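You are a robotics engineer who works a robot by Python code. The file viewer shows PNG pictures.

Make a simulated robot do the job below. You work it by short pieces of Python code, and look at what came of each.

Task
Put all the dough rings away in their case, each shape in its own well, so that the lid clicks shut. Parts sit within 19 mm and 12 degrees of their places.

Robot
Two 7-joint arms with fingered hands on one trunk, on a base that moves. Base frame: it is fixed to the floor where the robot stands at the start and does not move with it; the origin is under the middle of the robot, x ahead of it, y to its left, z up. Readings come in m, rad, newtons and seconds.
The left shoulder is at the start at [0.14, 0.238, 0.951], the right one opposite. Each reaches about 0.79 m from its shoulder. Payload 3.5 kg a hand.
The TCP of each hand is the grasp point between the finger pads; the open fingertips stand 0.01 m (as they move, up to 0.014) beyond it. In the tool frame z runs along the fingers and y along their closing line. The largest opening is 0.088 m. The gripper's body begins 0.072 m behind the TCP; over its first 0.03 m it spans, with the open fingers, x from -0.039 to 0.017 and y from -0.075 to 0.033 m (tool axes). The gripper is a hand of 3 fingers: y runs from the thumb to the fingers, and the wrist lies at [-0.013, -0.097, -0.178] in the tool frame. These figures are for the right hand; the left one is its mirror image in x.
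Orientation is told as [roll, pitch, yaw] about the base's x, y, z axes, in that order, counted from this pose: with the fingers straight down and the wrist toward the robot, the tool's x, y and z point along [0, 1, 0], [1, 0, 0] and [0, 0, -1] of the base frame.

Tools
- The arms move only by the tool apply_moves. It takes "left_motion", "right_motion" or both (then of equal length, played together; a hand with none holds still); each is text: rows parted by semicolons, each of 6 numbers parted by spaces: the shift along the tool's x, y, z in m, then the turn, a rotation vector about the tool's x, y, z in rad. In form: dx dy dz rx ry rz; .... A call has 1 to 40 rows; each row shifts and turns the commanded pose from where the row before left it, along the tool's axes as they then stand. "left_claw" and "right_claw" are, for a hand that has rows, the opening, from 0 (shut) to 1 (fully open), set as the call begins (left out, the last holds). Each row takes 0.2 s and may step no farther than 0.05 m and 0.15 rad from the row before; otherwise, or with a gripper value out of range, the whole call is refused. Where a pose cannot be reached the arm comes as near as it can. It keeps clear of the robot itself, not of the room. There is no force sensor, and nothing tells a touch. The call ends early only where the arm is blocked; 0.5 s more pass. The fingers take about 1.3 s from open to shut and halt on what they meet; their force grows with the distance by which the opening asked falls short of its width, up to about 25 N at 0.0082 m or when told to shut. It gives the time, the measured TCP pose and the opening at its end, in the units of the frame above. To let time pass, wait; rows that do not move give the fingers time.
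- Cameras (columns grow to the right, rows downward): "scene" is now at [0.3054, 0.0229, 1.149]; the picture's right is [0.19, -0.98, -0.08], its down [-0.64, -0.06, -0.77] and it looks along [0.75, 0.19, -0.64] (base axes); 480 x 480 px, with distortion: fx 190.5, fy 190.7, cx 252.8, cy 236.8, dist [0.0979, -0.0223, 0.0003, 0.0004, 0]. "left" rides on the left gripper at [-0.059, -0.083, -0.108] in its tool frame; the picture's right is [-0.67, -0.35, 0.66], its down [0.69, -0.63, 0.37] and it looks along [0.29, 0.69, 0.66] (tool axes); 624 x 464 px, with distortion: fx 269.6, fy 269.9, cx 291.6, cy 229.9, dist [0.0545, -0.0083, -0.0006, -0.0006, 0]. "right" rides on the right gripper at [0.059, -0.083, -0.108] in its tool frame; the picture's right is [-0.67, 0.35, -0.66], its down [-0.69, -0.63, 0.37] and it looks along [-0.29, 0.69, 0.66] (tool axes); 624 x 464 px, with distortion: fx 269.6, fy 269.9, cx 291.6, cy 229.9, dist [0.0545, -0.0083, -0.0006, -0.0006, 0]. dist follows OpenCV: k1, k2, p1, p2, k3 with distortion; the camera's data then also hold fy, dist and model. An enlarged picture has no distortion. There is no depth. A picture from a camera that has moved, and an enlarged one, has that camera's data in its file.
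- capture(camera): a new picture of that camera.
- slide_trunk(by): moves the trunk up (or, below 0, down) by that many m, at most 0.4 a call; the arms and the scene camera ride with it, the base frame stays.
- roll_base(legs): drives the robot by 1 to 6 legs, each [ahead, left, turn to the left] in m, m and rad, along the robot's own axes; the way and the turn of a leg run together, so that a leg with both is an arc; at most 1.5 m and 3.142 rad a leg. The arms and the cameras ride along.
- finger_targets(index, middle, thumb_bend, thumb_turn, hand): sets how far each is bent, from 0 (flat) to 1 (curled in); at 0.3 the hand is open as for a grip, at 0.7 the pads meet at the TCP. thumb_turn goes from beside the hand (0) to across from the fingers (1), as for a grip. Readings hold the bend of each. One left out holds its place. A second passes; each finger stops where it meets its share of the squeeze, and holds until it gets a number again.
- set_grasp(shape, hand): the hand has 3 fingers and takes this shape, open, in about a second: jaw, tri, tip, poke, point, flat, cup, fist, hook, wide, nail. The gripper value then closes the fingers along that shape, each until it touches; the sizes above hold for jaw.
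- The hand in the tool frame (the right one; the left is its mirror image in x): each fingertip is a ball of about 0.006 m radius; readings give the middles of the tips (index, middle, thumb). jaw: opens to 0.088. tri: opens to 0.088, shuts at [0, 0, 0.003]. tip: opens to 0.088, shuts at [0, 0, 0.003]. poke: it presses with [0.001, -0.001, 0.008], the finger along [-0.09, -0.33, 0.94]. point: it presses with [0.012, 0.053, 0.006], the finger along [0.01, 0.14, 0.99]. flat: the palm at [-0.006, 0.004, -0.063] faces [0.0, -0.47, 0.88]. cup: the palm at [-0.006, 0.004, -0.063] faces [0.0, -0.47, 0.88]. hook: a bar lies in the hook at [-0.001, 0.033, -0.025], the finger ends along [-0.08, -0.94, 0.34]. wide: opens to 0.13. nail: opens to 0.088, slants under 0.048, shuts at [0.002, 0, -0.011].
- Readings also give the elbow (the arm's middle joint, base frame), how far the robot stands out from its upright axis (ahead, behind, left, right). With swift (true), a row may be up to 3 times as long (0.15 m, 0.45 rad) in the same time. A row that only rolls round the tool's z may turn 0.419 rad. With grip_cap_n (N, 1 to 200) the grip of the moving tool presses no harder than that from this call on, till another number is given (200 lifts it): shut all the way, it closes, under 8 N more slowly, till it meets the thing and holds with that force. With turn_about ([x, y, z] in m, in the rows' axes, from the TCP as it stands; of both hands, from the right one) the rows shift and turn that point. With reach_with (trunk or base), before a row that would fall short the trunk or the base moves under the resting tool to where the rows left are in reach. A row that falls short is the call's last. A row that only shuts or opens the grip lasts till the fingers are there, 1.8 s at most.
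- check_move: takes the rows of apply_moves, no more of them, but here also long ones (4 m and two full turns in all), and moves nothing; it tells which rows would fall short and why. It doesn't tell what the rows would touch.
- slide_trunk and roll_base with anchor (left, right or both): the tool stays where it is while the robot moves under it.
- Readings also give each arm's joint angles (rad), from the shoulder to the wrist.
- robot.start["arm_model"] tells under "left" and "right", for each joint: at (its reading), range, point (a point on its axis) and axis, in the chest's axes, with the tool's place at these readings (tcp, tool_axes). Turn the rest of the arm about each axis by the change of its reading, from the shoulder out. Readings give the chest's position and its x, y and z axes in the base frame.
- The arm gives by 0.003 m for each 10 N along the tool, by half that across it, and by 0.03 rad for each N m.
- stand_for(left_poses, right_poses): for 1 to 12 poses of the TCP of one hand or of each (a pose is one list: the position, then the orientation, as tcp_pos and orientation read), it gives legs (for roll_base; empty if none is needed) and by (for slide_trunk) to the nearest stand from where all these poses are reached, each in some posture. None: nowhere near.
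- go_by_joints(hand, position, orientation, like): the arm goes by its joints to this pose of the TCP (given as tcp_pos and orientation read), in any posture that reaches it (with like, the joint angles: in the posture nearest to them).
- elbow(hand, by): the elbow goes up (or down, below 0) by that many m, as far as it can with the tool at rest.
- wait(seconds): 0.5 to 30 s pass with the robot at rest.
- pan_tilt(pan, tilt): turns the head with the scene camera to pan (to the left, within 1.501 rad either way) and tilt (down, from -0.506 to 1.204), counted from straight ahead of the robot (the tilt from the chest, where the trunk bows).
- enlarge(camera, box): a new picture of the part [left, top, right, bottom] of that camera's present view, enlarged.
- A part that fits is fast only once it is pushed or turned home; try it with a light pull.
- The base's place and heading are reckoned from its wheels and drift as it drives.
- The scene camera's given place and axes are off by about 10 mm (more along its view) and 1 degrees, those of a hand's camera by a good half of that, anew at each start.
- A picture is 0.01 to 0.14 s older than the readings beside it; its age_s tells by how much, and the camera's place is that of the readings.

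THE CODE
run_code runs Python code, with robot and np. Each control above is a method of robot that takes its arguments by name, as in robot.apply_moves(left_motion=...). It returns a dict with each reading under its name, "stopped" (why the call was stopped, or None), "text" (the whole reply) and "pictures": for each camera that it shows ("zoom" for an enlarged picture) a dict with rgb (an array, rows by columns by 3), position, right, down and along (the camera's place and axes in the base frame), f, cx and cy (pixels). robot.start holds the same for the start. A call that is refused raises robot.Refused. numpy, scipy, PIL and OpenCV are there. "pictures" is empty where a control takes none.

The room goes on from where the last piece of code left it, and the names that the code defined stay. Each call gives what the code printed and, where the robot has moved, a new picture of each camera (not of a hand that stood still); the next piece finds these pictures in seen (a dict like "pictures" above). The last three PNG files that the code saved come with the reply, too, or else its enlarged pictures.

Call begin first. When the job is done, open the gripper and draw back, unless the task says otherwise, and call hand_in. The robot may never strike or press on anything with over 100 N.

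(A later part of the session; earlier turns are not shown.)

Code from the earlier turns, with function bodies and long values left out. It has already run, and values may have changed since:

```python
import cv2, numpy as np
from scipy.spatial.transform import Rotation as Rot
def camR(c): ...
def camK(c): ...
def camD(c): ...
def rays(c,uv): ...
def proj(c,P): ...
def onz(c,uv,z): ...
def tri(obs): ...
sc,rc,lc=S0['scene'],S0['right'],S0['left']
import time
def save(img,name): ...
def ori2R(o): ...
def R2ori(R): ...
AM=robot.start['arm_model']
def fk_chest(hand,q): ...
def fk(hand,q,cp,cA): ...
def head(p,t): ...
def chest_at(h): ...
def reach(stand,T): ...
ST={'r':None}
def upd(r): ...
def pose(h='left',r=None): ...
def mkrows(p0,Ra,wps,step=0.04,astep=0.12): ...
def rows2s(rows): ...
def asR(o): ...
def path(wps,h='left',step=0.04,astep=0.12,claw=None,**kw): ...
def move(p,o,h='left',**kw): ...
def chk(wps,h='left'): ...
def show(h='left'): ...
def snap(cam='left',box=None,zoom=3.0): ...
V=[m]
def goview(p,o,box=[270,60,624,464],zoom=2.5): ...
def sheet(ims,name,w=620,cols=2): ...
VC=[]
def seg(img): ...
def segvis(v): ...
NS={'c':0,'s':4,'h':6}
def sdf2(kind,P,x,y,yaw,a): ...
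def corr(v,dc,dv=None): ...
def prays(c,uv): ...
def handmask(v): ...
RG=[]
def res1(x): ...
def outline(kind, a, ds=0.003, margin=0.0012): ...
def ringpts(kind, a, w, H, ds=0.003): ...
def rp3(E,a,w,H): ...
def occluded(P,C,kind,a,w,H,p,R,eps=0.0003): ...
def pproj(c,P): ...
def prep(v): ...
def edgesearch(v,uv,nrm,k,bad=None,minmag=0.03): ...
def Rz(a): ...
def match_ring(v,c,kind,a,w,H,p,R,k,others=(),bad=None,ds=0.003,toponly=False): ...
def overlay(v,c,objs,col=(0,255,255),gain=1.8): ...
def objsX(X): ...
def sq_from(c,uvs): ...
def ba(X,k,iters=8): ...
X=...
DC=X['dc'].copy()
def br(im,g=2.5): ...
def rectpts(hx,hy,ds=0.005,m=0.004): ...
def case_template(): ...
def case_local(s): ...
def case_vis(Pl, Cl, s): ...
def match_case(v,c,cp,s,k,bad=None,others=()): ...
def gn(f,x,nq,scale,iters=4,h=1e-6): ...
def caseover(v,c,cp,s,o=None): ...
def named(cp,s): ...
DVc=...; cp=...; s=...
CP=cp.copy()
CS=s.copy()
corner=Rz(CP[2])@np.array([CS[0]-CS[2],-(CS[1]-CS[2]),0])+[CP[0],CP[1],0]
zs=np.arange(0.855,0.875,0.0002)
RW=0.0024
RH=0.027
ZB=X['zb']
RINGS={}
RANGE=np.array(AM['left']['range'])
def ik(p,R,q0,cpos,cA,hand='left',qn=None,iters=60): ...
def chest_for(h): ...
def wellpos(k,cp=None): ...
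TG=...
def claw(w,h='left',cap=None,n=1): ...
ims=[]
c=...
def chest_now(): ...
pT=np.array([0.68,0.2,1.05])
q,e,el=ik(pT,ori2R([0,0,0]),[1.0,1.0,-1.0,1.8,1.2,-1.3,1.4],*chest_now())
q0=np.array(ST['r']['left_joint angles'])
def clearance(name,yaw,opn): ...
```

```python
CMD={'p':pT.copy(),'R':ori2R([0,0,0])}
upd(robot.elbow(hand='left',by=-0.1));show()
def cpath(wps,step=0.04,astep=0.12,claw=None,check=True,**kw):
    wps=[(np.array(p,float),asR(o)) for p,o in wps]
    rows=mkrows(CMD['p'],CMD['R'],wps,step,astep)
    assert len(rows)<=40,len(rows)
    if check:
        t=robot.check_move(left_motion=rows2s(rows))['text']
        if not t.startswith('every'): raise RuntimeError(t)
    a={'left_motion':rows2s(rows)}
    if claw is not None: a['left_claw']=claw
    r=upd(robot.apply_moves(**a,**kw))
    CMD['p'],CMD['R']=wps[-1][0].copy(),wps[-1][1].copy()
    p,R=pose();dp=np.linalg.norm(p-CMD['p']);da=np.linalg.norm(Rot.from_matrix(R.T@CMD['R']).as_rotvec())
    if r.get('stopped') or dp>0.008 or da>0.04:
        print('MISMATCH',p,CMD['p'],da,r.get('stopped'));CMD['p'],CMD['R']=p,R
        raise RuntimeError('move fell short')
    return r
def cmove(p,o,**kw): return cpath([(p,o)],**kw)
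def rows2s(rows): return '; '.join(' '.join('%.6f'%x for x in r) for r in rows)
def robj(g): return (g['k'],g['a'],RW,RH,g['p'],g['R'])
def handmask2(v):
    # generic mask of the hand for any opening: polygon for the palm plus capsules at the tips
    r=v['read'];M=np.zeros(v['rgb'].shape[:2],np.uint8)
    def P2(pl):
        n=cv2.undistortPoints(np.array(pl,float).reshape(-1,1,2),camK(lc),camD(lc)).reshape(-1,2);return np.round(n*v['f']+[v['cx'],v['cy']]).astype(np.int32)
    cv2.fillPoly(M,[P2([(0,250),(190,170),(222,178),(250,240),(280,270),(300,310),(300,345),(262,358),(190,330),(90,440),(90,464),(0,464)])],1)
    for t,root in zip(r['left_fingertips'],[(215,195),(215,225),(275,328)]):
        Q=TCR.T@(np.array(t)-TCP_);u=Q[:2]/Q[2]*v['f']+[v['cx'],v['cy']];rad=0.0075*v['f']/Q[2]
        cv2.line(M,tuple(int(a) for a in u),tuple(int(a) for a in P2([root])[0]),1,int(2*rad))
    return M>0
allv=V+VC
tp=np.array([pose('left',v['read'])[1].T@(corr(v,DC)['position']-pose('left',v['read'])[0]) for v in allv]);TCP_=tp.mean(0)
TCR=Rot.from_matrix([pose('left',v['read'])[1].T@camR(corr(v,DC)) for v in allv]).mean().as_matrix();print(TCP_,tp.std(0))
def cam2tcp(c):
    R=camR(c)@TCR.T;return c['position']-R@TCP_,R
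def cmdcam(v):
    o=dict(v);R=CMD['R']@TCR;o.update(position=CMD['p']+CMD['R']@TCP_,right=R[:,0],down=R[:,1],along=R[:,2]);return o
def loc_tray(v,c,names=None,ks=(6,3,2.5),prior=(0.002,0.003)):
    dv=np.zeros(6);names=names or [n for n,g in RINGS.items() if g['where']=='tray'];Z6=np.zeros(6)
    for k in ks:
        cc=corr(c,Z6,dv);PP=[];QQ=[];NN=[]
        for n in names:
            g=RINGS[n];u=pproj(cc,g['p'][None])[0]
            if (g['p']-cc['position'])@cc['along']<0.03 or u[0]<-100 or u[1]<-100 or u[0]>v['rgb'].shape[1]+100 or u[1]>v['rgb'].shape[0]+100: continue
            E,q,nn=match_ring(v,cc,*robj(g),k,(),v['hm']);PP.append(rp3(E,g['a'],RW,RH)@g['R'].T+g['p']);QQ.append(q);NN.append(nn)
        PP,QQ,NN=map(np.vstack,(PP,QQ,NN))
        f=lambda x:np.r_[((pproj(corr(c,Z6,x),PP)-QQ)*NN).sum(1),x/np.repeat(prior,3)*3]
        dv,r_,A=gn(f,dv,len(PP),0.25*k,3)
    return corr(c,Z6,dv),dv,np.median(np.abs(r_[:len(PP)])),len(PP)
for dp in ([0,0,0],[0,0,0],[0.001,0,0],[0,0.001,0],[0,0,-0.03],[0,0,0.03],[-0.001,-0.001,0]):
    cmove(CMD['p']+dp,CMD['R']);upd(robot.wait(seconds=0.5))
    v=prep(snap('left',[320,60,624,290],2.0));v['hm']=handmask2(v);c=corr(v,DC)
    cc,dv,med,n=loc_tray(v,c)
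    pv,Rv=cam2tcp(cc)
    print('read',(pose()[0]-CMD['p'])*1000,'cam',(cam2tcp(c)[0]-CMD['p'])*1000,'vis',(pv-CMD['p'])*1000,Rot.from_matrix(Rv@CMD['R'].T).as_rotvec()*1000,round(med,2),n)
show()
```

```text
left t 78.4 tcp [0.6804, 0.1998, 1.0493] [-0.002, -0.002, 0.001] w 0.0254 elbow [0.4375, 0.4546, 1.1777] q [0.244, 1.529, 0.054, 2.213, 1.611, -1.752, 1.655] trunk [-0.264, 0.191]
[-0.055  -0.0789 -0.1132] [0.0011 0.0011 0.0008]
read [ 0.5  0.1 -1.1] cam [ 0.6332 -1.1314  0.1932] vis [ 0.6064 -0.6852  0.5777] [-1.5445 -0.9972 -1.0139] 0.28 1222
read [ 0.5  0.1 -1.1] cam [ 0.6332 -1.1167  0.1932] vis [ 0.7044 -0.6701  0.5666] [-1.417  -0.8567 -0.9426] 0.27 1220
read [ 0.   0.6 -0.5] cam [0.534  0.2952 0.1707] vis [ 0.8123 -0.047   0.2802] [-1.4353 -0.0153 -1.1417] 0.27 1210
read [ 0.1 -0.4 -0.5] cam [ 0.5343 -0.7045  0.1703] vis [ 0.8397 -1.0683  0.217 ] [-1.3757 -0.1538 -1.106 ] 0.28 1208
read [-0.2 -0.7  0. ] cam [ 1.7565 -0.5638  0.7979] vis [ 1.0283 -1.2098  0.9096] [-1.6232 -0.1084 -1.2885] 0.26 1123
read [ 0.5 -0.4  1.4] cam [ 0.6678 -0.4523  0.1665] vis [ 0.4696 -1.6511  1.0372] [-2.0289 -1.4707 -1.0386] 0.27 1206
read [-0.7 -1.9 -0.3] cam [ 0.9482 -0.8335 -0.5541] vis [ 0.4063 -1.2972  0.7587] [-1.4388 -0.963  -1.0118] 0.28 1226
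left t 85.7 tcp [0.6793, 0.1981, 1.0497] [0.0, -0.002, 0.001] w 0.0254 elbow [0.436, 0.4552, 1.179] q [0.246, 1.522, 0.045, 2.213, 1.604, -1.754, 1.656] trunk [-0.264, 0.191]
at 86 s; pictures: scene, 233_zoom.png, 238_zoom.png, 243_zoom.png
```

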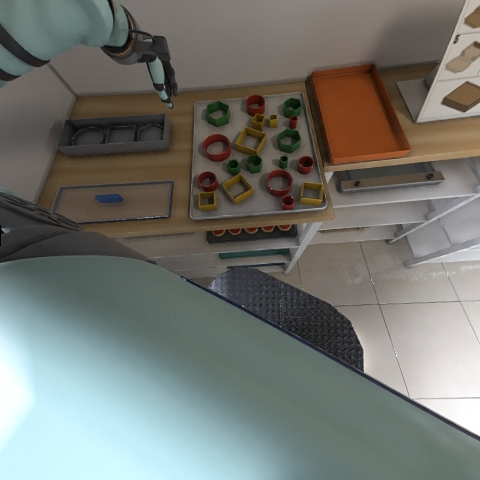

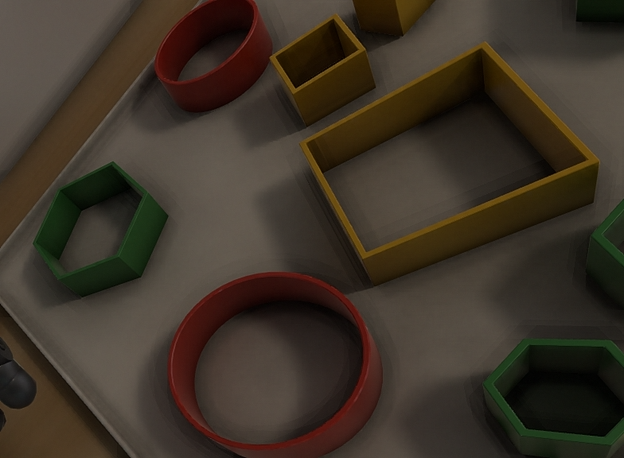

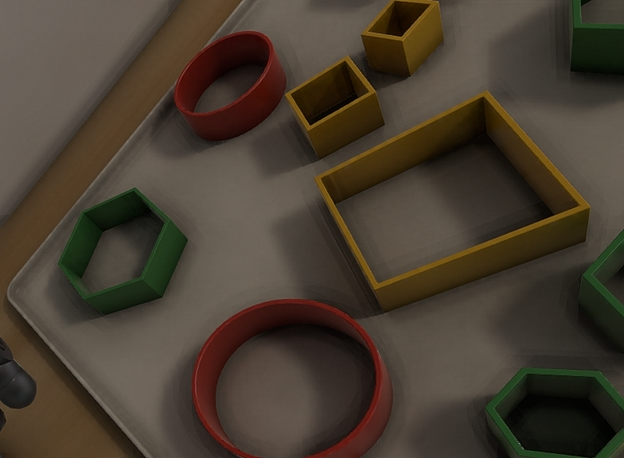

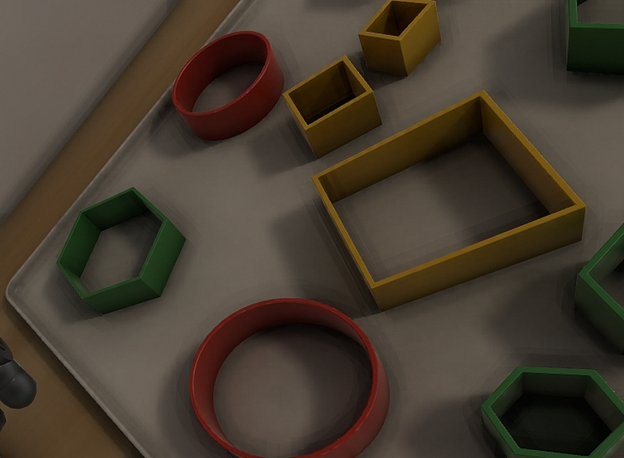

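```python
def cmdcam_at(v,p,R):
    o=dict(v);RR=R@TCR;o.update(position=p+R@TCP_,right=RR[:,0],down=RR[:,1],along=RR[:,2]);return o
def look(box=[200,170,440,420],zoom=2.6,settle=0.5):
    upd(robot.wait(seconds=settle))
    v=prep(snap('left',box,zoom));v['hm']=handmask2(v);v['cmd']=(CMD['p'].copy(),CMD['R'].copy());return v,cmdcam(v)
def fit_ring(v,c,kind,a,p,R,ks=(10,6,3,2.5),prior=(0.004,0.004,0.004,0.1,0.1,0.15),others=(),toponly=False):
    x=np.zeros(6);prior=np.array(prior,float).copy()
    if kind=='c': prior[5]=0.001
    cen=p+R@[0,0,RH*0.7]
    def T(x):
        RR=Rot.from_rotvec(x[3:]).as_matrix()@R;return cen+x[:3]-RR@[0,0,RH*0.7],RR
    for k in ks:
        E,q,n=match_ring(v,c,kind,a,RW,RH,*T(x),k,others,v['hm'],ds=0.0015,toponly=toponly);L=rp3(E,a,RW,RH)
        def f(x):
            pp,RR=T(x);return np.r_[((pproj(c,L@RR.T+pp)-q)*n).sum(1),x/prior*2]
        x,r_,A=gn(f,x,len(L),0.3*k,3)
    r_=np.abs(r_[:len(L)]);return (*T(x),dict(x=x,n=len(L),med=float(np.median(r_)),inl=float((r_<1).mean()),ninl=int((r_<1).sum()),sd=np.sqrt(np.diag(np.linalg.inv(A)))*2))
def fit_ring_ms(v,c,kind,a,p,R,starts,**kw):
    best=None
    for d in starts:
        d=np.array(d,float);RR=Rot.from_rotvec(d[3:]).as_matrix()@R;pp=p+R@[0,0,RH*.7]+d[:3]-RR@[0,0,RH*.7]
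        o=fit_ring(v,c,kind,a,pp,RR,**kw)
        if best is None or o[2]['ninl']>best[2]['ninl']: best=o
    return best
def yawof(R): return np.arctan2(R[1,0],R[0,0])
def tiltof(R): return np.degrees(np.arccos(np.clip(R[2,2],-1,1)))
def wrapsym(d,k): 
    if k=='c': return 0.
    s=2*np.pi/NS[k];return (d+s/2)%s-s/2
ZTOP=ZB+RH;ZSAFE=0.97
def tips_on(o,c,p,R,tips,col=(255,0,0)):
    for t in tips:
        P=R@np.array(t)+p;u=pproj(c,P[None])[0];cv2.circle(o,(int(u[0]),int(u[1])),int(0.006*c['f']/((P-c['position'])@c['along'])),col,1)
def hover(name,yaw,extra=0.012):
    g=RINGS[name];opn=min(0.088,2*g['a']+extra)
    R=ori2R([0,0,yaw]);p=np.r_[g['p'][:2],ZTOP+0.022]-R@[0.001,0,0]
    wps=[]
    if CMD['p'][2]<ZSAFE-0.001: wps.append((np.r_[CMD['p'][:2],ZSAFE],CMD['R']))
    wps+=[(np.r_[p[:2],ZSAFE],R),(p,R)]
    cpath(wps,claw=None if ST['r']['left_shape']=='wide' else opn/0.088)
    return refine(name)
def refine(name):
    g=RINGS[name]
    v,c=look([240,190,480,400] if g['a']<0.03 else [230,170,520,440],2.6)
    oth=[robj(o) for n,o in RINGS.items() if n!=name and o['where']=='tray' and np.linalg.norm(o['p']-g['p'])<0.12]
    p,R,inf=fit_ring(v,c,g['k'],g['a'],g['p'],g['R'],prior=(0.004,0.004,0.002,0.003,0.003,0.1),others=oth)
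    print(name,'seen d',((p-g['p'])*1000).round(1),'dyaw',round(np.degrees(wrapsym(yawof(R)-g['yaw'],g['k'])),1),{k:inf[k] for k in('n','med','inl')})
    g['seen']=(p,R)
    return overlay(v,c,[(g['k'],g['a'],RW,RH,p,R)])
o=hover('h0',RINGS['h0']['yaw']-np.pi/3);show();save(o,'a.png')
```

```text
numpy/_core/fromnumeric.py:3860: RuntimeWarning: Mean of empty slice.
  return _methods._mean(a, axis=axis, dtype=dtype,
numpy/_core/_methods.py:144: RuntimeWarning: invalid value encountered in scalar divide
  ret = ret.dtype.type(ret / rcount)
code29:18: RuntimeWarning: Mean of empty slice.
  r_=np.abs(r_[:len(L)]);return (*T(x),dict(x=x,n=len(L),med=float(np.median(r_)),inl=float((r_<1).mean()),ninl=int((r_<1).sum()),sd=np.sqrt(np.diag(np.linalg.inv(A)))*2))
h0 seen d [0. 0. 0.] dyaw -0.0 {'n': 0, 'med': nan, 'inl': nan}
left t 88.5 tcp [0.6649, -0.0656, 0.9134] [-0.001, 0.005, -0.657] w 0.0363 elbow [0.5192, 0.2754, 1.0292] q [0.759, 0.757, -0.658, 1.923, 1.112, -1.634, 1.211] trunk [-0.264, 0.191]
at 88 s; pictures: scene, left, a.png
```

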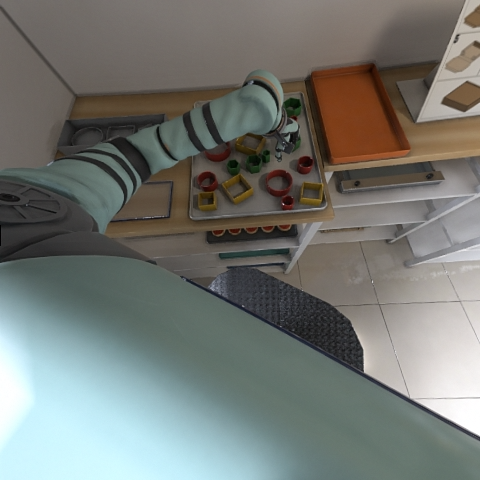

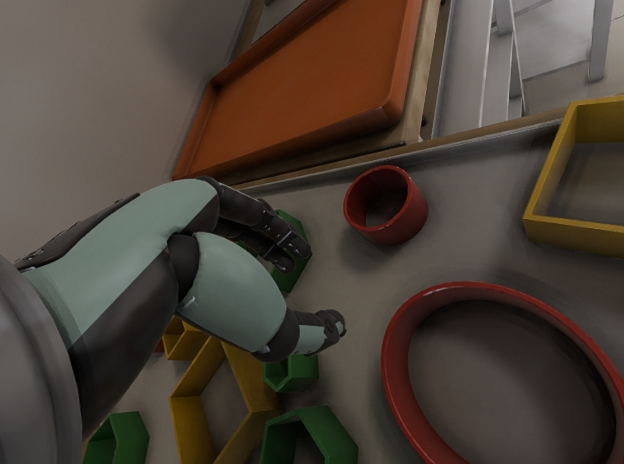

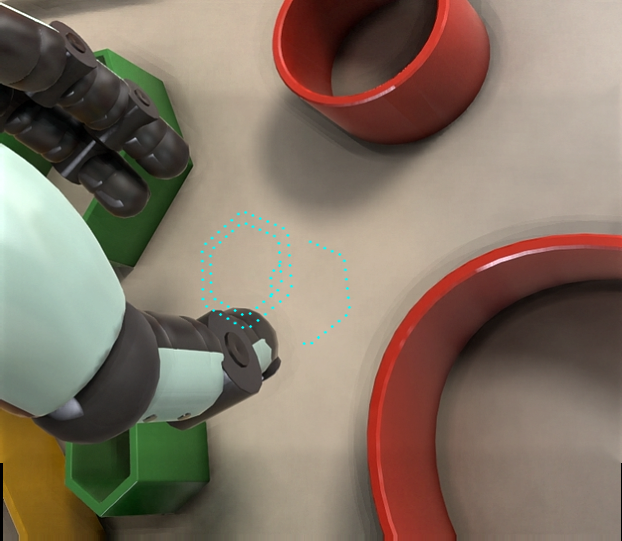

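```python
v,c=look([150,60,624,464],2.0)
o=overlay(v,c,[robj(g) for g in RINGS.values()]);save(o,'a.png')
print(ST['r']['text'])
z=robot.enlarge(camera='scene',box=[200,90,330,220])['pictures']['zoom'];save(br(z['rgb'],1.6),'b.png')
```

```text
time: 89.0
left_tcp_pos: [0.6649, -0.0657, 0.9135]
left_orientation: [-0.001, 0.005, -0.657]
left_width: 0.0363
left_shape: jaw
left_bend: [0.54, 0.54, 0.53, 1.0]
left_fingertips: [[-0.0049, 0.0234, 0.0026], [0.009, 0.0245, 0.0032], [0.0005, -0.0235, 0.0021]]
left_joint angles: [0.759, 0.757, -0.658, 1.923, 1.112, -1.634, 1.211]
left_elbow: [0.5192, 0.2754, 1.0292]
right_tcp_pos: [0.2961, -0.4642, 1.1711]
right_orientation: [-0.002, 0.001, -0.407]
right_width: 0.0877
right_shape: jaw
right_bend: [0.3, 0.3, 0.3, 0.97]
right_fingertips: [[0.005, 0.0487, 0.0026], [-0.0091, 0.0498, 0.0036], [0.0001, -0.0498, 0.001]]
right_joint angles: [2.19, 2.21, -1.609, 2.414, -1.937, 1.566, -2.927]
right_elbow: [-0.0708, -0.4851, 1.2645]
trunk travel left (down, up): [-0.264, 0.191]
robot x, y, heading: [0.1286, -0.0014, -0.404]
stands out: [0.569, 0.263, 0.48, 0.598]
chest position: [0.1354, -0.0017, 1.1888]
chest axes: [[0.9133, -0.3954, -0.0983], [0.3973, 0.9177, 0.0006], [0.09, -0.0396, 0.9952]]
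head pan, tilt: [0.45, 1.098]
at 89 s; pictures: scene, a.png, b.png
```

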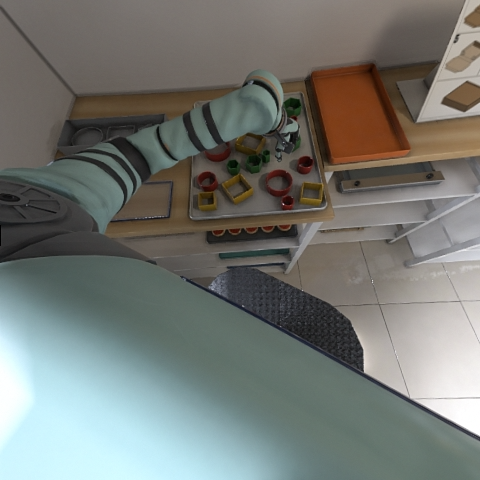

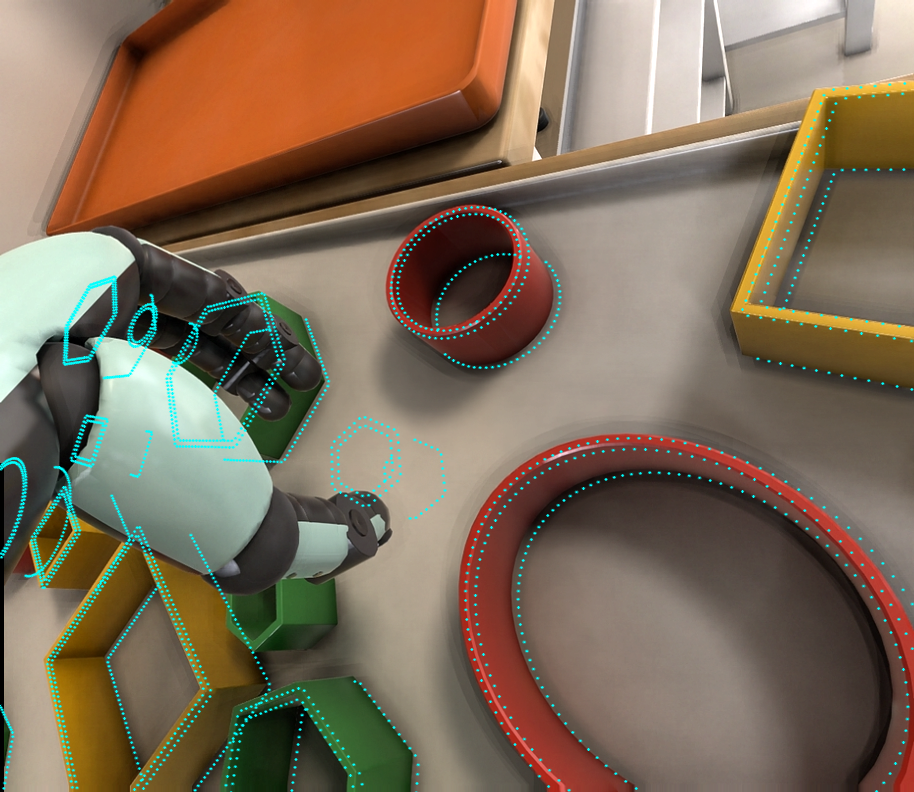

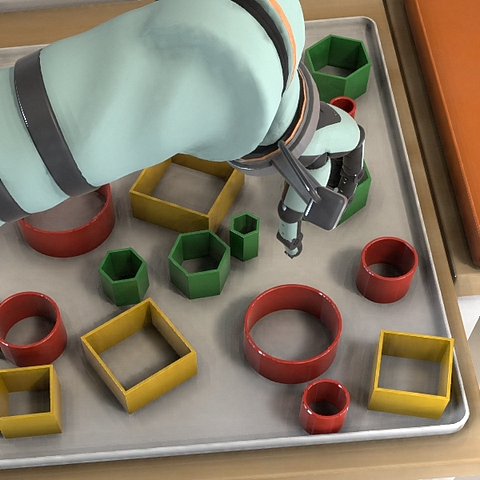

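```python
def smooth_rows(p0,Ra,p1,R1,vmax,wmax,nmin=2):
    rv=Rot.from_matrix(Ra.T@R1).as_rotvec();d=np.linalg.norm(p1-p0)
    n=max(nmin,int(np.ceil(1.57*d/vmax)),int(np.ceil(1.57*np.linalg.norm(rv)/wmax)));rows=[];p,R=p0,Ra
    for i in range(1,n+1):
        u=0.5-0.5*np.cos(np.pi*i/n);pn=p0+(p1-p0)*u;Rn=Ra@Rot.from_rotvec(rv*u).as_matrix()
        rows.append(np.r_[R.T@(pn-p),Rot.from_matrix(R.T@Rn).as_rotvec()]);p,R=pn,Rn
    return rows
def cmove(p,o=None,v=0.03,w=0.08,claw=None,check=True,tol=0.008,**kw):
    p=np.array(p,float);R1=CMD['R'] if o is None else asR(o)
    rows=smooth_rows(CMD['p'],CMD['R'],p,R1,v,w)
    assert len(rows)<=40,len(rows)
    if check:
        t=robot.check_move(left_motion=rows2s(rows))['text']
        if not t.startswith('every'): raise RuntimeError(t)
    a={'left_motion':rows2s(rows)}
    if claw is not None: a['left_claw']=float(claw)
    t0=ST['r']['time'];r=upd(robot.apply_moves(**a,**kw))
    if r['time']-t0>len(rows)*0.2+1.6: print('  (slow: %d rows took %.1f s)'%(len(rows),r['time']-t0))
    CMD['p'],CMD['R']=p.copy(),R1.copy()
    pp,R=pose();dp=np.linalg.norm(pp-p);da=np.linalg.norm(Rot.from_matrix(R.T@R1).as_rotvec())
    if r.get('stopped') or dp>tol or da>0.04:
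        print('MISMATCH',pp,p,da,r.get('stopped'));CMD['p'],CMD['R']=pp,R
        raise RuntimeError('move fell short')
    return r
cmove(CMD['p']+[0,0,0.06],v=0.012);show()
cmove([0.68,0.0,1.02],(0,0.1,-0.4));show()
v,c=look([270,60,624,464],2.5)
cc,dv,med,n=loc_tray(v,c,[n for n in RINGS if n not in('h0',)]);print(dv,med,n)
save(overlay(v,cc,[robj(g) for g in RINGS.values()]),'a.png')
```

```text
left t 91.2 tcp [0.6654, -0.0663, 0.9753] [-0.001, 0.005, -0.657] w 0.0363 elbow [0.5415, 0.269, 1.0582] q [0.869, 0.798, -0.602, 1.976, 1.304, -1.799, 1.302] trunk [-0.264, 0.191]
left t 92.7 tcp [0.6816, -0.0003, 1.0205] [0.001, 0.099, -0.399] w 0.0363 elbow [0.546, 0.3025, 1.1091] q [0.948, 0.995, -0.567, 2.007, 1.593, -2.007, 1.606] trunk [-0.264, 0.191]
[ 0.0007  0.      0.0008  0.0013 -0.0022 -0.0007] 0.23399852809027097 1492
at 93 s; pictures: scene, left, a.png
```

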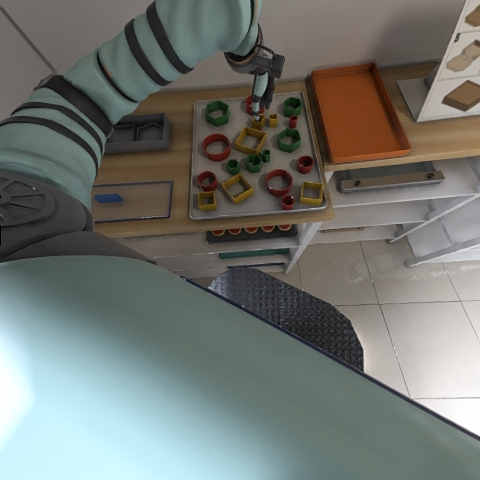

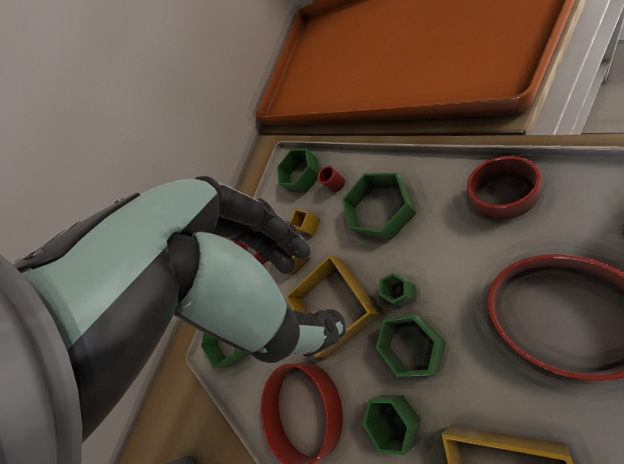

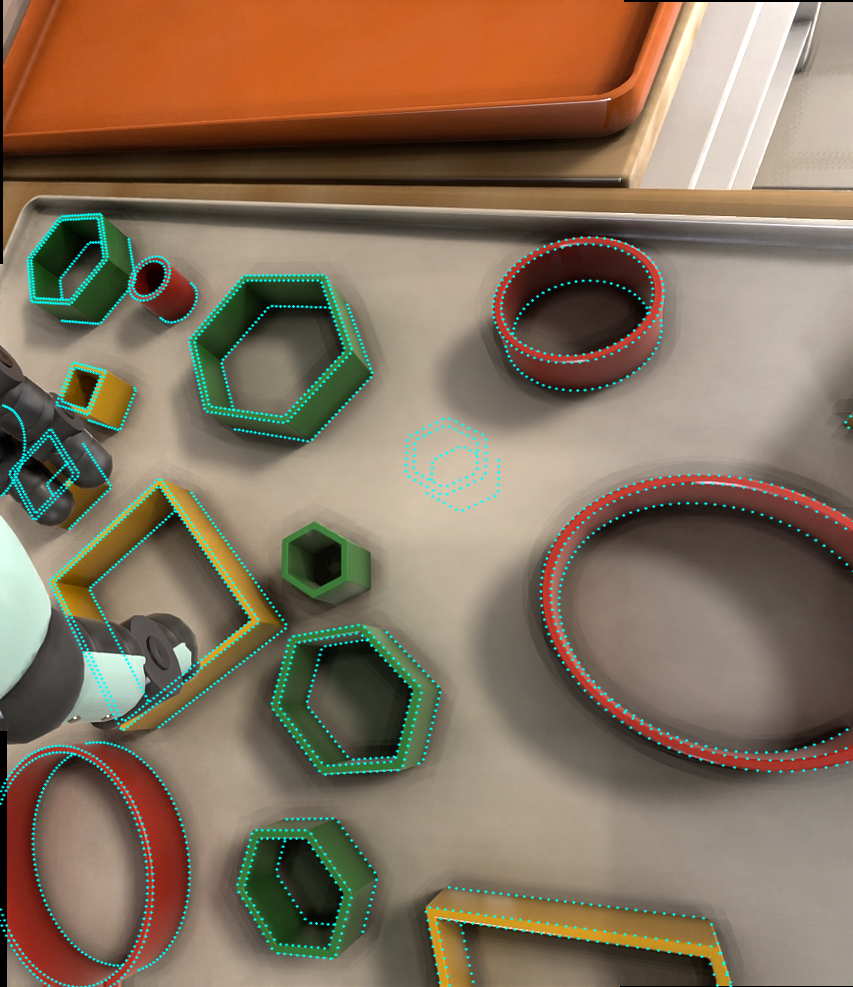

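```python
def relocate(name,v,c,uvtop):
    g=RINGS[name];P=onz(c,uvtop,ZTOP)[0];p=np.r_[P[:2],ZB]
    ys=[0] if g['k']=='c' else np.arange(0,2*np.pi/NS[g['k']],0.15)
    p,R,inf=fit_ring_ms(v,c,g['k'],g['a'],p,np.eye(3),[[0,0,0,0,0,y] for y in ys],prior=(0.004,0.004,0.0005,0.002,0.002,0.2))
    g['p']=np.r_[p[:2],ZB];g['yaw']=yawof(R);g['R']=Rz(g['yaw']);print(name,p,g['yaw'],inf['inl'],inf['n'])
relocate('h0',v,cc,(315,560))
def options(n,extra=0.012):
    g=RINGS[n]
    if g['k']=='c': ys=np.arange(-1.2,0.9,0.2)
    else: ys=[g['yaw']+i*2*np.pi/NS[g['k']] for i in range(-4,4)];ys=[y for y in ys if -1.7<y<1.2]
    return [(round(float(y),3),int(1000*clearance(n,y,2*g['a']+extra))) for y in ys]
print(options('h0'),options('h0',0.008))
save(overlay(v,cc,[robj(g) for g in RINGS.values()])[400:850,100:600],'a.png')
```

```text
h0 [ 0.6894 -0.0134  0.8665] 0.4518047323866353 0.9186991869918699 123
[(-1.643, 0), (-0.595, -5), (0.452, 0)] [(-1.643, 0), (-0.595, -3), (0.452, 2)]
at 93 s; pictures: a.png
```

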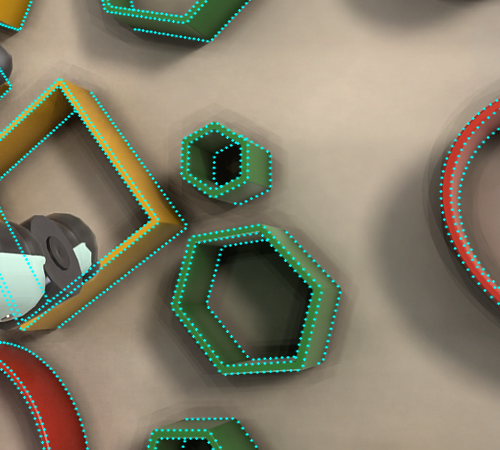

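```python
ZSAFE=0.99
def elbow_ok(zmin=1.08,zto=1.14):
    e=ST['r']['left_elbow']
    if e[2]<zmin: upd(robot.elbow(hand='left',by=zto-e[2]))
def transit(p,R,**kw):
    if CMD['p'][2]<ZSAFE-0.001: cmove(np.r_[CMD['p'][:2],ZSAFE],v=0.018)
    cmove(np.r_[p[:2],ZSAFE],R,**kw)
def hover(name,yaw,extra=0.012,dz=0.022):
    g=RINGS[name];opn=min(0.088,2*g['a']+extra)
    R=ori2R([0,0,yaw]);p=np.r_[g['p'][:2],ZTOP+dz]-R@[0.001,0,0]
    transit(p,R,claw=None if ST['r']['left_shape']=='wide' else opn/0.088)
    cmove(p,R,v=0.012)
    return refine(name)
o=hover('h0',RINGS['h0']['yaw'],0.009);show();save(o,'a.png')
```

```text
h0 seen d [-1.4 -1.2  0.2] dyaw 0.6 {'n': 90, 'med': 0.15918270215501068, 'inl': 0.8666666666666667}
left t 100.4 tcp [0.6902, -0.0129, 0.9159] [0.001, 0.002, 0.449] w 0.0334 elbow [0.5715, 0.2431, 1.1171] q [1.168, 0.864, -1.159, 1.827, 1.532, -2.25, 2.789] trunk [-0.264, 0.191]
at 100 s; pictures: scene, left, a.png
```

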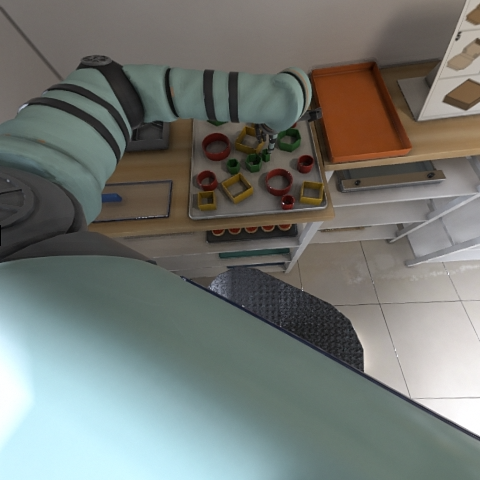

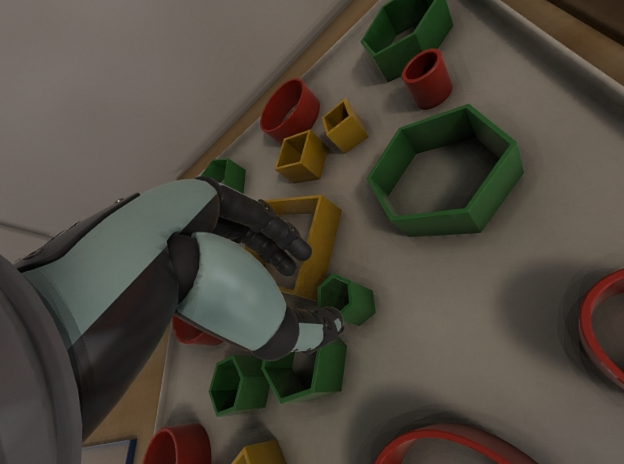

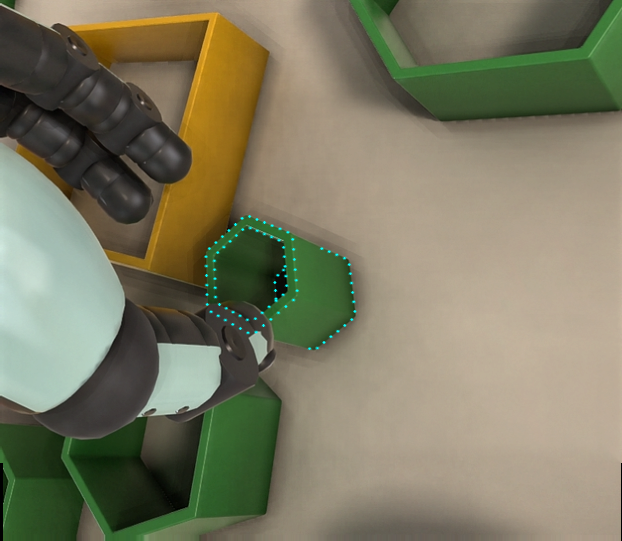

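```python
def descend(name,depth=0.005,dy=0.0,xoff=0.001):
    g=RINGS[name];ps,Rs=g['seen'];yaw=R2ori(CMD['R'])[2];yaw+=wrapsym(yawof(Rs)-yaw,g['k'])
    R=ori2R([0,0,yaw]);p=np.r_[ps[:2],ps[2]+RH-depth]-R@[xoff,dy,0]
    cmove(np.r_[p[:2],CMD['p'][2]-0.004],R,v=0.004);cmove(p,R,v=0.006)
    v,c=look(ringbox(g['a']),2.6)
    pp,RR,inf=fit_ring(v,c,g['k'],g['a'],ps,Rs,prior=(0.004,0.004,0.002,0.02,0.02,0.1))
    print('at depth: ring top in tool',((R.T@(pp+RR@[0,0,RH]-p))*1000).round(1),'tilt',round(tiltof(RR),1),inf['n'],round(inf['inl'],2));g['seen']=(pp,RR)
    return overlay(v,c,[(g['k'],g['a'],RW,RH,pp,RR)])
def ringbox(a): return [240,190,480,368] if a<0.02 else ([225,170,465,420] if a<0.03 else [200,150,500,440])
HELD={}
def inhand(name,v,c,wide=False):
    g=RINGS[name];p=CMD['p']+CMD['R']@HELD['p'];R=CMD['R']@HELD['R']
    st=[[0]*6]
    if wide: st+=[list(CMD['R']@d)+[0,0,0] for d in ([.002,0,0],[-.002,0,0],[0,.002,0],[0,-.002,0],[0,0,.002])]+[[0,0,0]+list(CMD['R']@d) for d in ([.1,0,0],[-.1,0,0],[0,.1,0],[0,-.1,0])]
    pp,RR,inf=fit_ring_ms(v,c,g['k'],g['a'],p,R,st,ks=(10,6,3,2.5) if wide else (5,3,2.5))
    HELD['p']=CMD['R'].T@(pp-CMD['p']);HELD['R']=CMD['R'].T@RR
    top=HELD['p']+HELD['R']@[0,0,RH]
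    print('in hand: top',(top*1000).round(1),'axis',(HELD['R'][:,2]).round(3),'yaw',round(np.degrees(wrapsym(yawof(RR)-R2ori(CMD['R'])[2],g['k'])),1),'n',inf['n'],'inl',round(inf['inl'],2),'sd',(inf['sd'][:3]*1000).round(2),'w',ST['r']['left_width'])
    return pp,RR,inf
def grab(name,cap=6):
    g=RINGS[name];ps,Rs=g['seen']
    HELD.update(name=name,p=CMD['R'].T@(ps-CMD['p']),R=CMD['R'].T@Rs)
    claw(0,cap=cap);upd(robot.wait(seconds=0.5));print('closed',ST['r']['left_width'],ST['r']['left_fingertips'])
    cmove(CMD['p']+[0,0,0.045],v=0.01)
    v,c=look(ringbox(g['a']),2.6);pp,RR,inf=inhand(name,v,c,True);g['where']='hand'
    return overlay(v,c,[(g['k'],g['a'],RW,RH,pp,RR)])
o1=descend('h0');o2=grab('h0');show();sheet([o1,o2],'a.png')
```

```text
at depth: ring top in tool [ 0.8 -0.1 -4.7] tilt 1.7 69 0.74
closed 0.0193 [[-0.0057, 0.0139, 0.0023], [0.0092, 0.0146, 0.0028], [-0.0002, -0.0185, 0.0027]]
in hand: top [ 1.7 -0.  -2.6] axis [ 0.023 -0.002 -1.   ] yaw -1.4 n 48 inl 0.92 sd [0.52 0.97 1.61] w 0.0193
left t 107.0 tcp [0.6897, -0.0151, 0.9331] [0.005, 0.002, 0.466] w 0.0193 elbow [0.5728, 0.2387, 1.1336] q [1.216, 0.878, -1.168, 1.843, 1.618, -2.299, 2.845] trunk [-0.264, 0.191]
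at 107 s; pictures: scene, left, a.png
```

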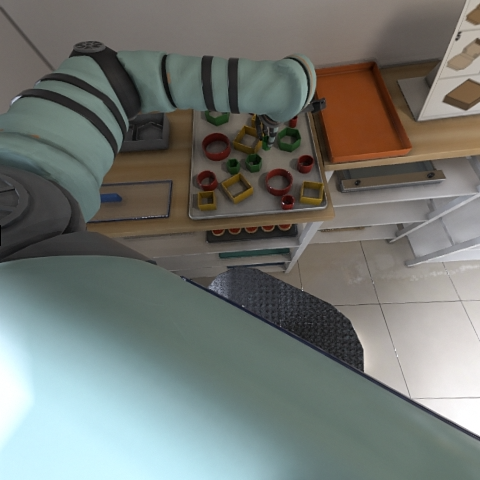

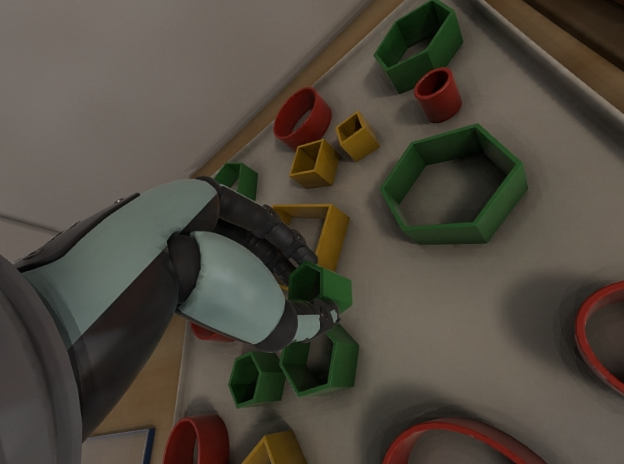

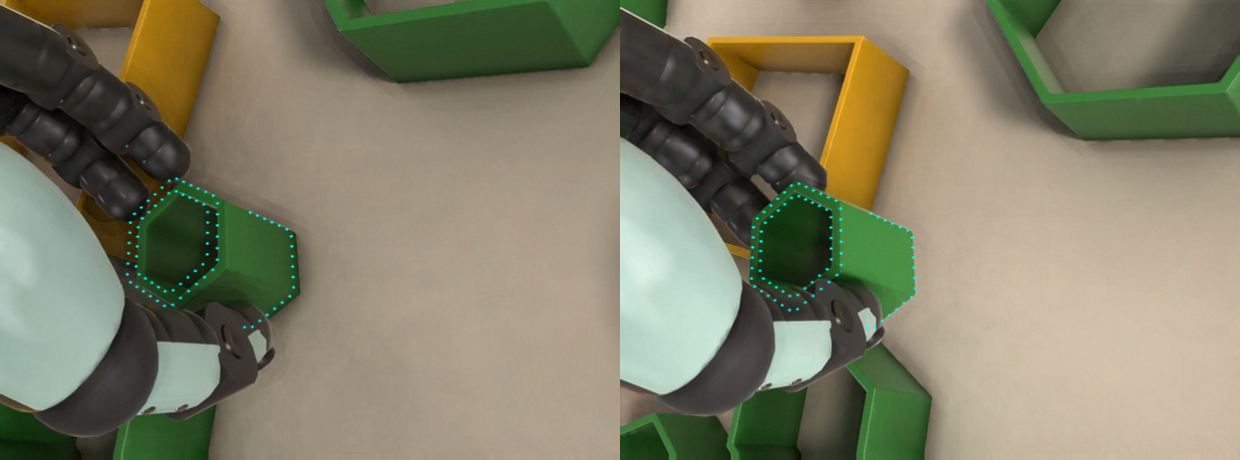

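```python
GRID=[[dx,dy,0,0,0,0] for dx in (0,-.0015,.0015) for dy in (0,-.0015,.0015)]
def inhand(name,v,c,wide=False,zsd=0.0003):
    g=RINGS[name];hp=HELD['p'].copy();hp[2]+=HELD['ztop']-(HELD['p']+HELD['R']@[0,0,RH])[2]
    p=CMD['p']+CMD['R']@hp;R=CMD['R']@HELD['R']
    st=list(GRID)
    if wide: st+=[[dx,dy,0,0,0,0] for dx,dy in((.003,0),(-.003,0),(0,.003),(0,-.003))]+[[0,0,0]+list(CMD['R']@d) for d in ([.1,0,0],[-.1,0,0],[0,.1,0],[0,-.1,0],[0,0,.1],[0,0,-.1])]
    pp,RR,inf=fit_ring_ms(v,c,g['k'],g['a'],p,R,st,ks=(6,4,3,2.5),prior=(0.004,0.004,zsd,0.1,0.1,0.15))
    HELD['p']=CMD['R'].T@(pp-CMD['p']);HELD['R']=CMD['R'].T@RR
    top=HELD['p']+HELD['R']@[0,0,RH];ft=np.array(ST['r']['left_fingertips'])
    print('in hand: top',(top*1000).round(1),'tips mid y',round(500*(ft[:2,1].mean()+ft[2,1]),1),'axis',(HELD['R'][:,2]).round(3),'yaw',round(np.degrees(wrapsym(yawof(RR)-R2ori(CMD['R'])[2],g['k'])),1),'n',inf['n'],'inl',round(inf['inl'],2),'w',ST['r']['left_width'])
    return pp,RR,inf
HELD['ztop']=-0.005
v,c=look(ringbox(0.012),2.6);pp,RR,inf=inhand('h0',v,c,True);o1=overlay(v,c,[('h',0.0118,RW,RH,pp,RR)])
ZF=0.8665
def tool_for(pring,yaw_ring):
    # tool pose that stands the held ring level with its bottom centre at pring
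    Rr=Rz(yaw_ring);R=Rr@HELD['R'].T;return np.array(pring)-R@HELD['p'],R
def ring_yaw_for(k,toolyaw,cp=None):
    cp=CP if cp is None else cp
    cur=yawof(ori2R([0,0,toolyaw])@HELD['R'])
    if k=='c': return cur
    base=cp[2]+(np.pi/6 if k=='h' else 0)
    return cur+wrapsym(base-cur,k)
yr=ring_yaw_for('h',0.654);p,R=tool_for(np.r_[wellpos('h')[:2],ZF+RH+0.008],yr);print(p,R2ori(R))
transit(p,R);show();cmove(p,R,v=0.012);show()
v,c=look([200,100,624,464],2.5)
pp,RR,inf=inhand('h0',v,c)
o=caseover(v,c,CP,CS,overlay(v,c,[('h',0.0118,RW,RH,pp,RR)],gain=2.2));save(o1,'b.png');save(o,'a.png')
```

```text
in hand: top [ 0.7 -1.5 -5. ] tips mid y -2.2 axis [ 0.013 -0.012 -1.   ] yaw -1.3 n 48 inl 0.92 w 0.0193
[0.7793 0.3635 0.9235] [0.0135 0.0121 0.6763]
left t 114.1 tcp [0.7777, 0.3643, 0.9897] [0.013, 0.015, 0.679] w 0.0192 elbow [0.4492, 0.4424, 1.2401] q [0.777, 1.754, -0.904, 1.686, 1.494, -1.395, 1.869] trunk [-0.264, 0.191]
left t 116.2 tcp [0.7789, 0.3641, 0.9227] [0.013, 0.015, 0.679] w 0.0192 elbow [0.4607, 0.4357, 1.2094] q [0.691, 1.653, -0.946, 1.641, 1.333, -1.286, 1.923] trunk [-0.264, 0.191]
in hand: top [ 0.1 -1.1 -5. ] tips mid y -1.2 axis [ 0.005 -0.004 -1.   ] yaw -3.2 n 46 inl 0.85 w 0.0192
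at 117 s; pictures: scene, left, b.png, a.png
```

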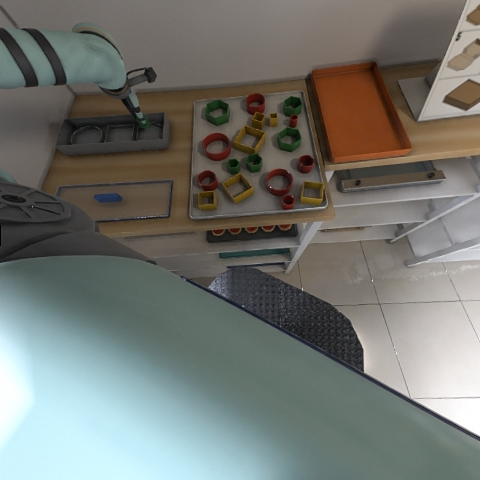

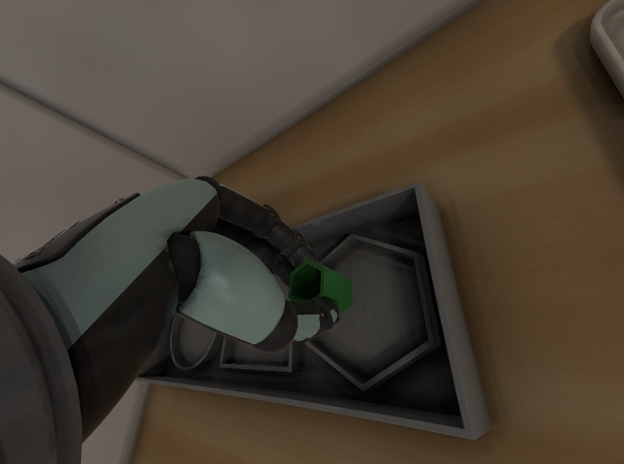

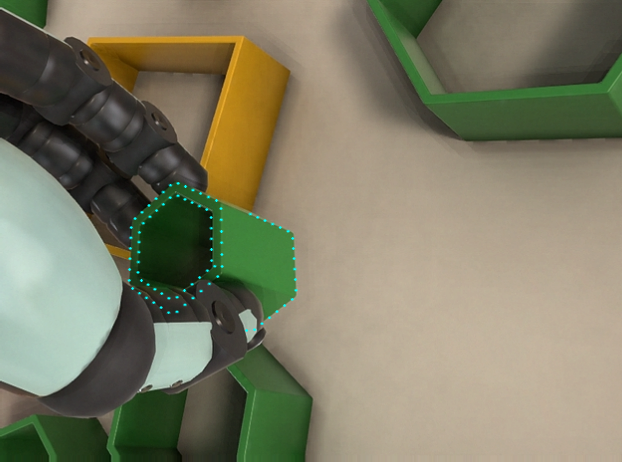

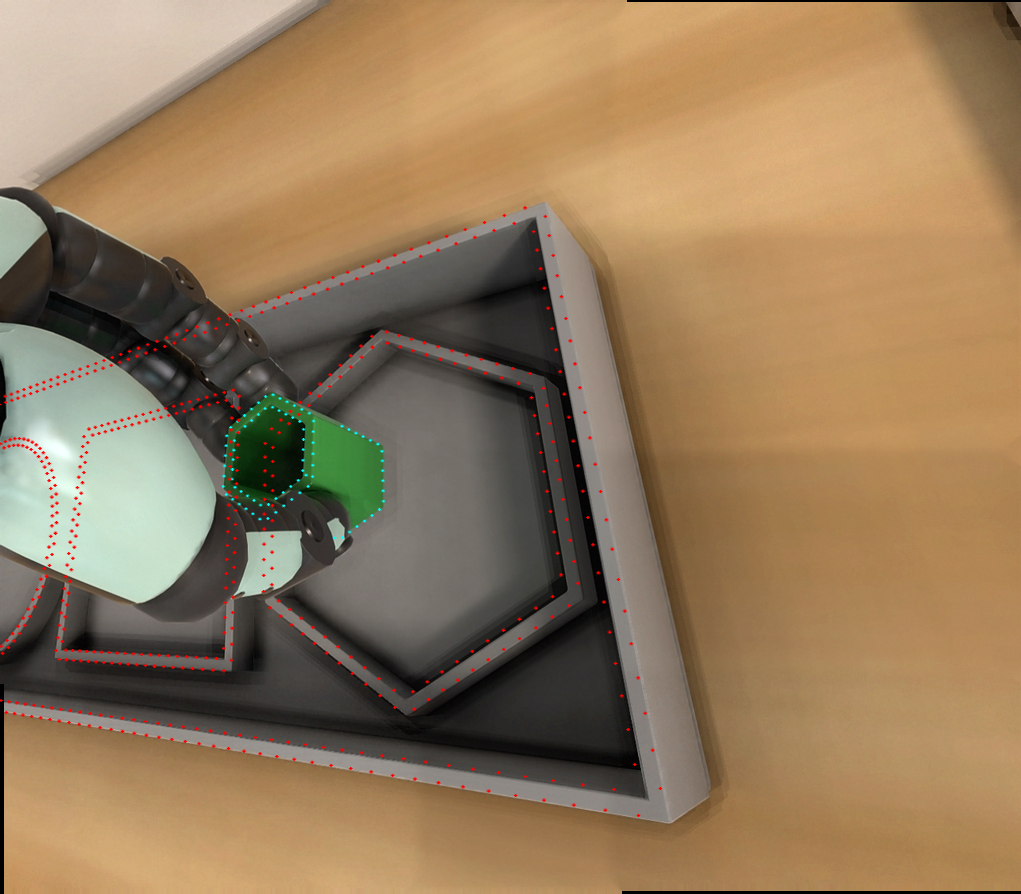

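```python
Z6=np.zeros(6)
def placed(): return [robj(g) for g in RINGS.values() if g['where']=='case']
def loc_case(v,c,others=(),starts=None,prior=(0.003,0.004)):
    Pl,_=case_local(CS);P=Pl@Rz(CP[2]).T+[CP[0],CP[1],0];best=None;oth=list(others)+placed()
    for d0 in starts or ([0,0,0],[0,0,-.002],[.002,0,-.001],[-.002,0,-.001],[0,.002,-.001],[0,-.002,-.001]):
        dv=np.r_[d0,0,0,0.]
        for k in (9,6,4,2.5):
            idx,q,n=match_case(v,corr(c,Z6,dv),CP,CS,k,v['hm'],oth if k in(9,2.5) or True else ())
            f=lambda x:np.r_[((pproj(corr(c,Z6,x),P[idx])-q)*n).sum(1),x/np.repeat(prior,3)*2]
            dv,r_,A=gn(f,dv,len(idx),0.3*k,3)
        r_=np.abs(r_[:len(idx)]);sc_=(r_<1).sum()
        if best is None or sc_>best[0]: best=(sc_,dv,len(idx),np.median(r_))
        if sc_>0.88*len(idx) and len(idx)>100: break
    print('case: cam d',(best[1]*1000).round(1),'inl',best[0],'/',best[2],'med',round(best[3],2))
    return corr(c,Z6,best[1]),best[1]
def to_true(c,cc,p,R):
    # pose seen with camera c -> pose in the frame of the corrected camera cc
    M=camR(cc)@camR(c).T;return cc['position']+M@(p-c['position']),M@R
t0=time.time();cc,dv=loc_case(v,c,[('h',0.0118,RW,RH,pp,RR)]);print(time.time()-t0)
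pt,Rt=to_true(c,cc,pp,RR);print('ring vs well',(pt-np.r_[wellpos('h')[:2],ZF])*1000,np.degrees(wrapsym(yawof(Rt)-CP[2]-np.pi/6,'h')),tiltof(Rt))
o=caseover(v,cc,CP,CS,overlay(v,c,[('h',0.0118,RW,RH,pp,RR)],gain=2.2))
for z,col in ((ZF,(0,255,0)),):
    for sx,sy in((1,-1),(-1,-1)):
        u=pproj(cc,(Rz(CP[2])@np.array([sx*(CS[0]-CS[2]),sy*(CS[1]-CS[2]),z])+[CP[0],CP[1],0])[None])[0];cv2.circle(o,(int(u[0]),int(u[1])),2,col,-1)
        u=pproj(cc,(Rz(CP[2])@np.array([sx*(CS[0]),sy*(CS[1]),z-0.003])+[CP[0],CP[1],0])[None])[0];cv2.circle(o,(int(u[0]),int(u[1])),2,col,-1)
save(o[150:880,150:800],'a.png')
```

```text
case: cam d [ 0.7  1.1 -0.2 -2.   2.   2.5] inl 282 / 317 med 0.24
0.10999274253845215
ring vs well [ 0.5939  0.6563 34.5831] -1.7629588244117733 0.7935831283745113
at 117 s; pictures: a.png
```

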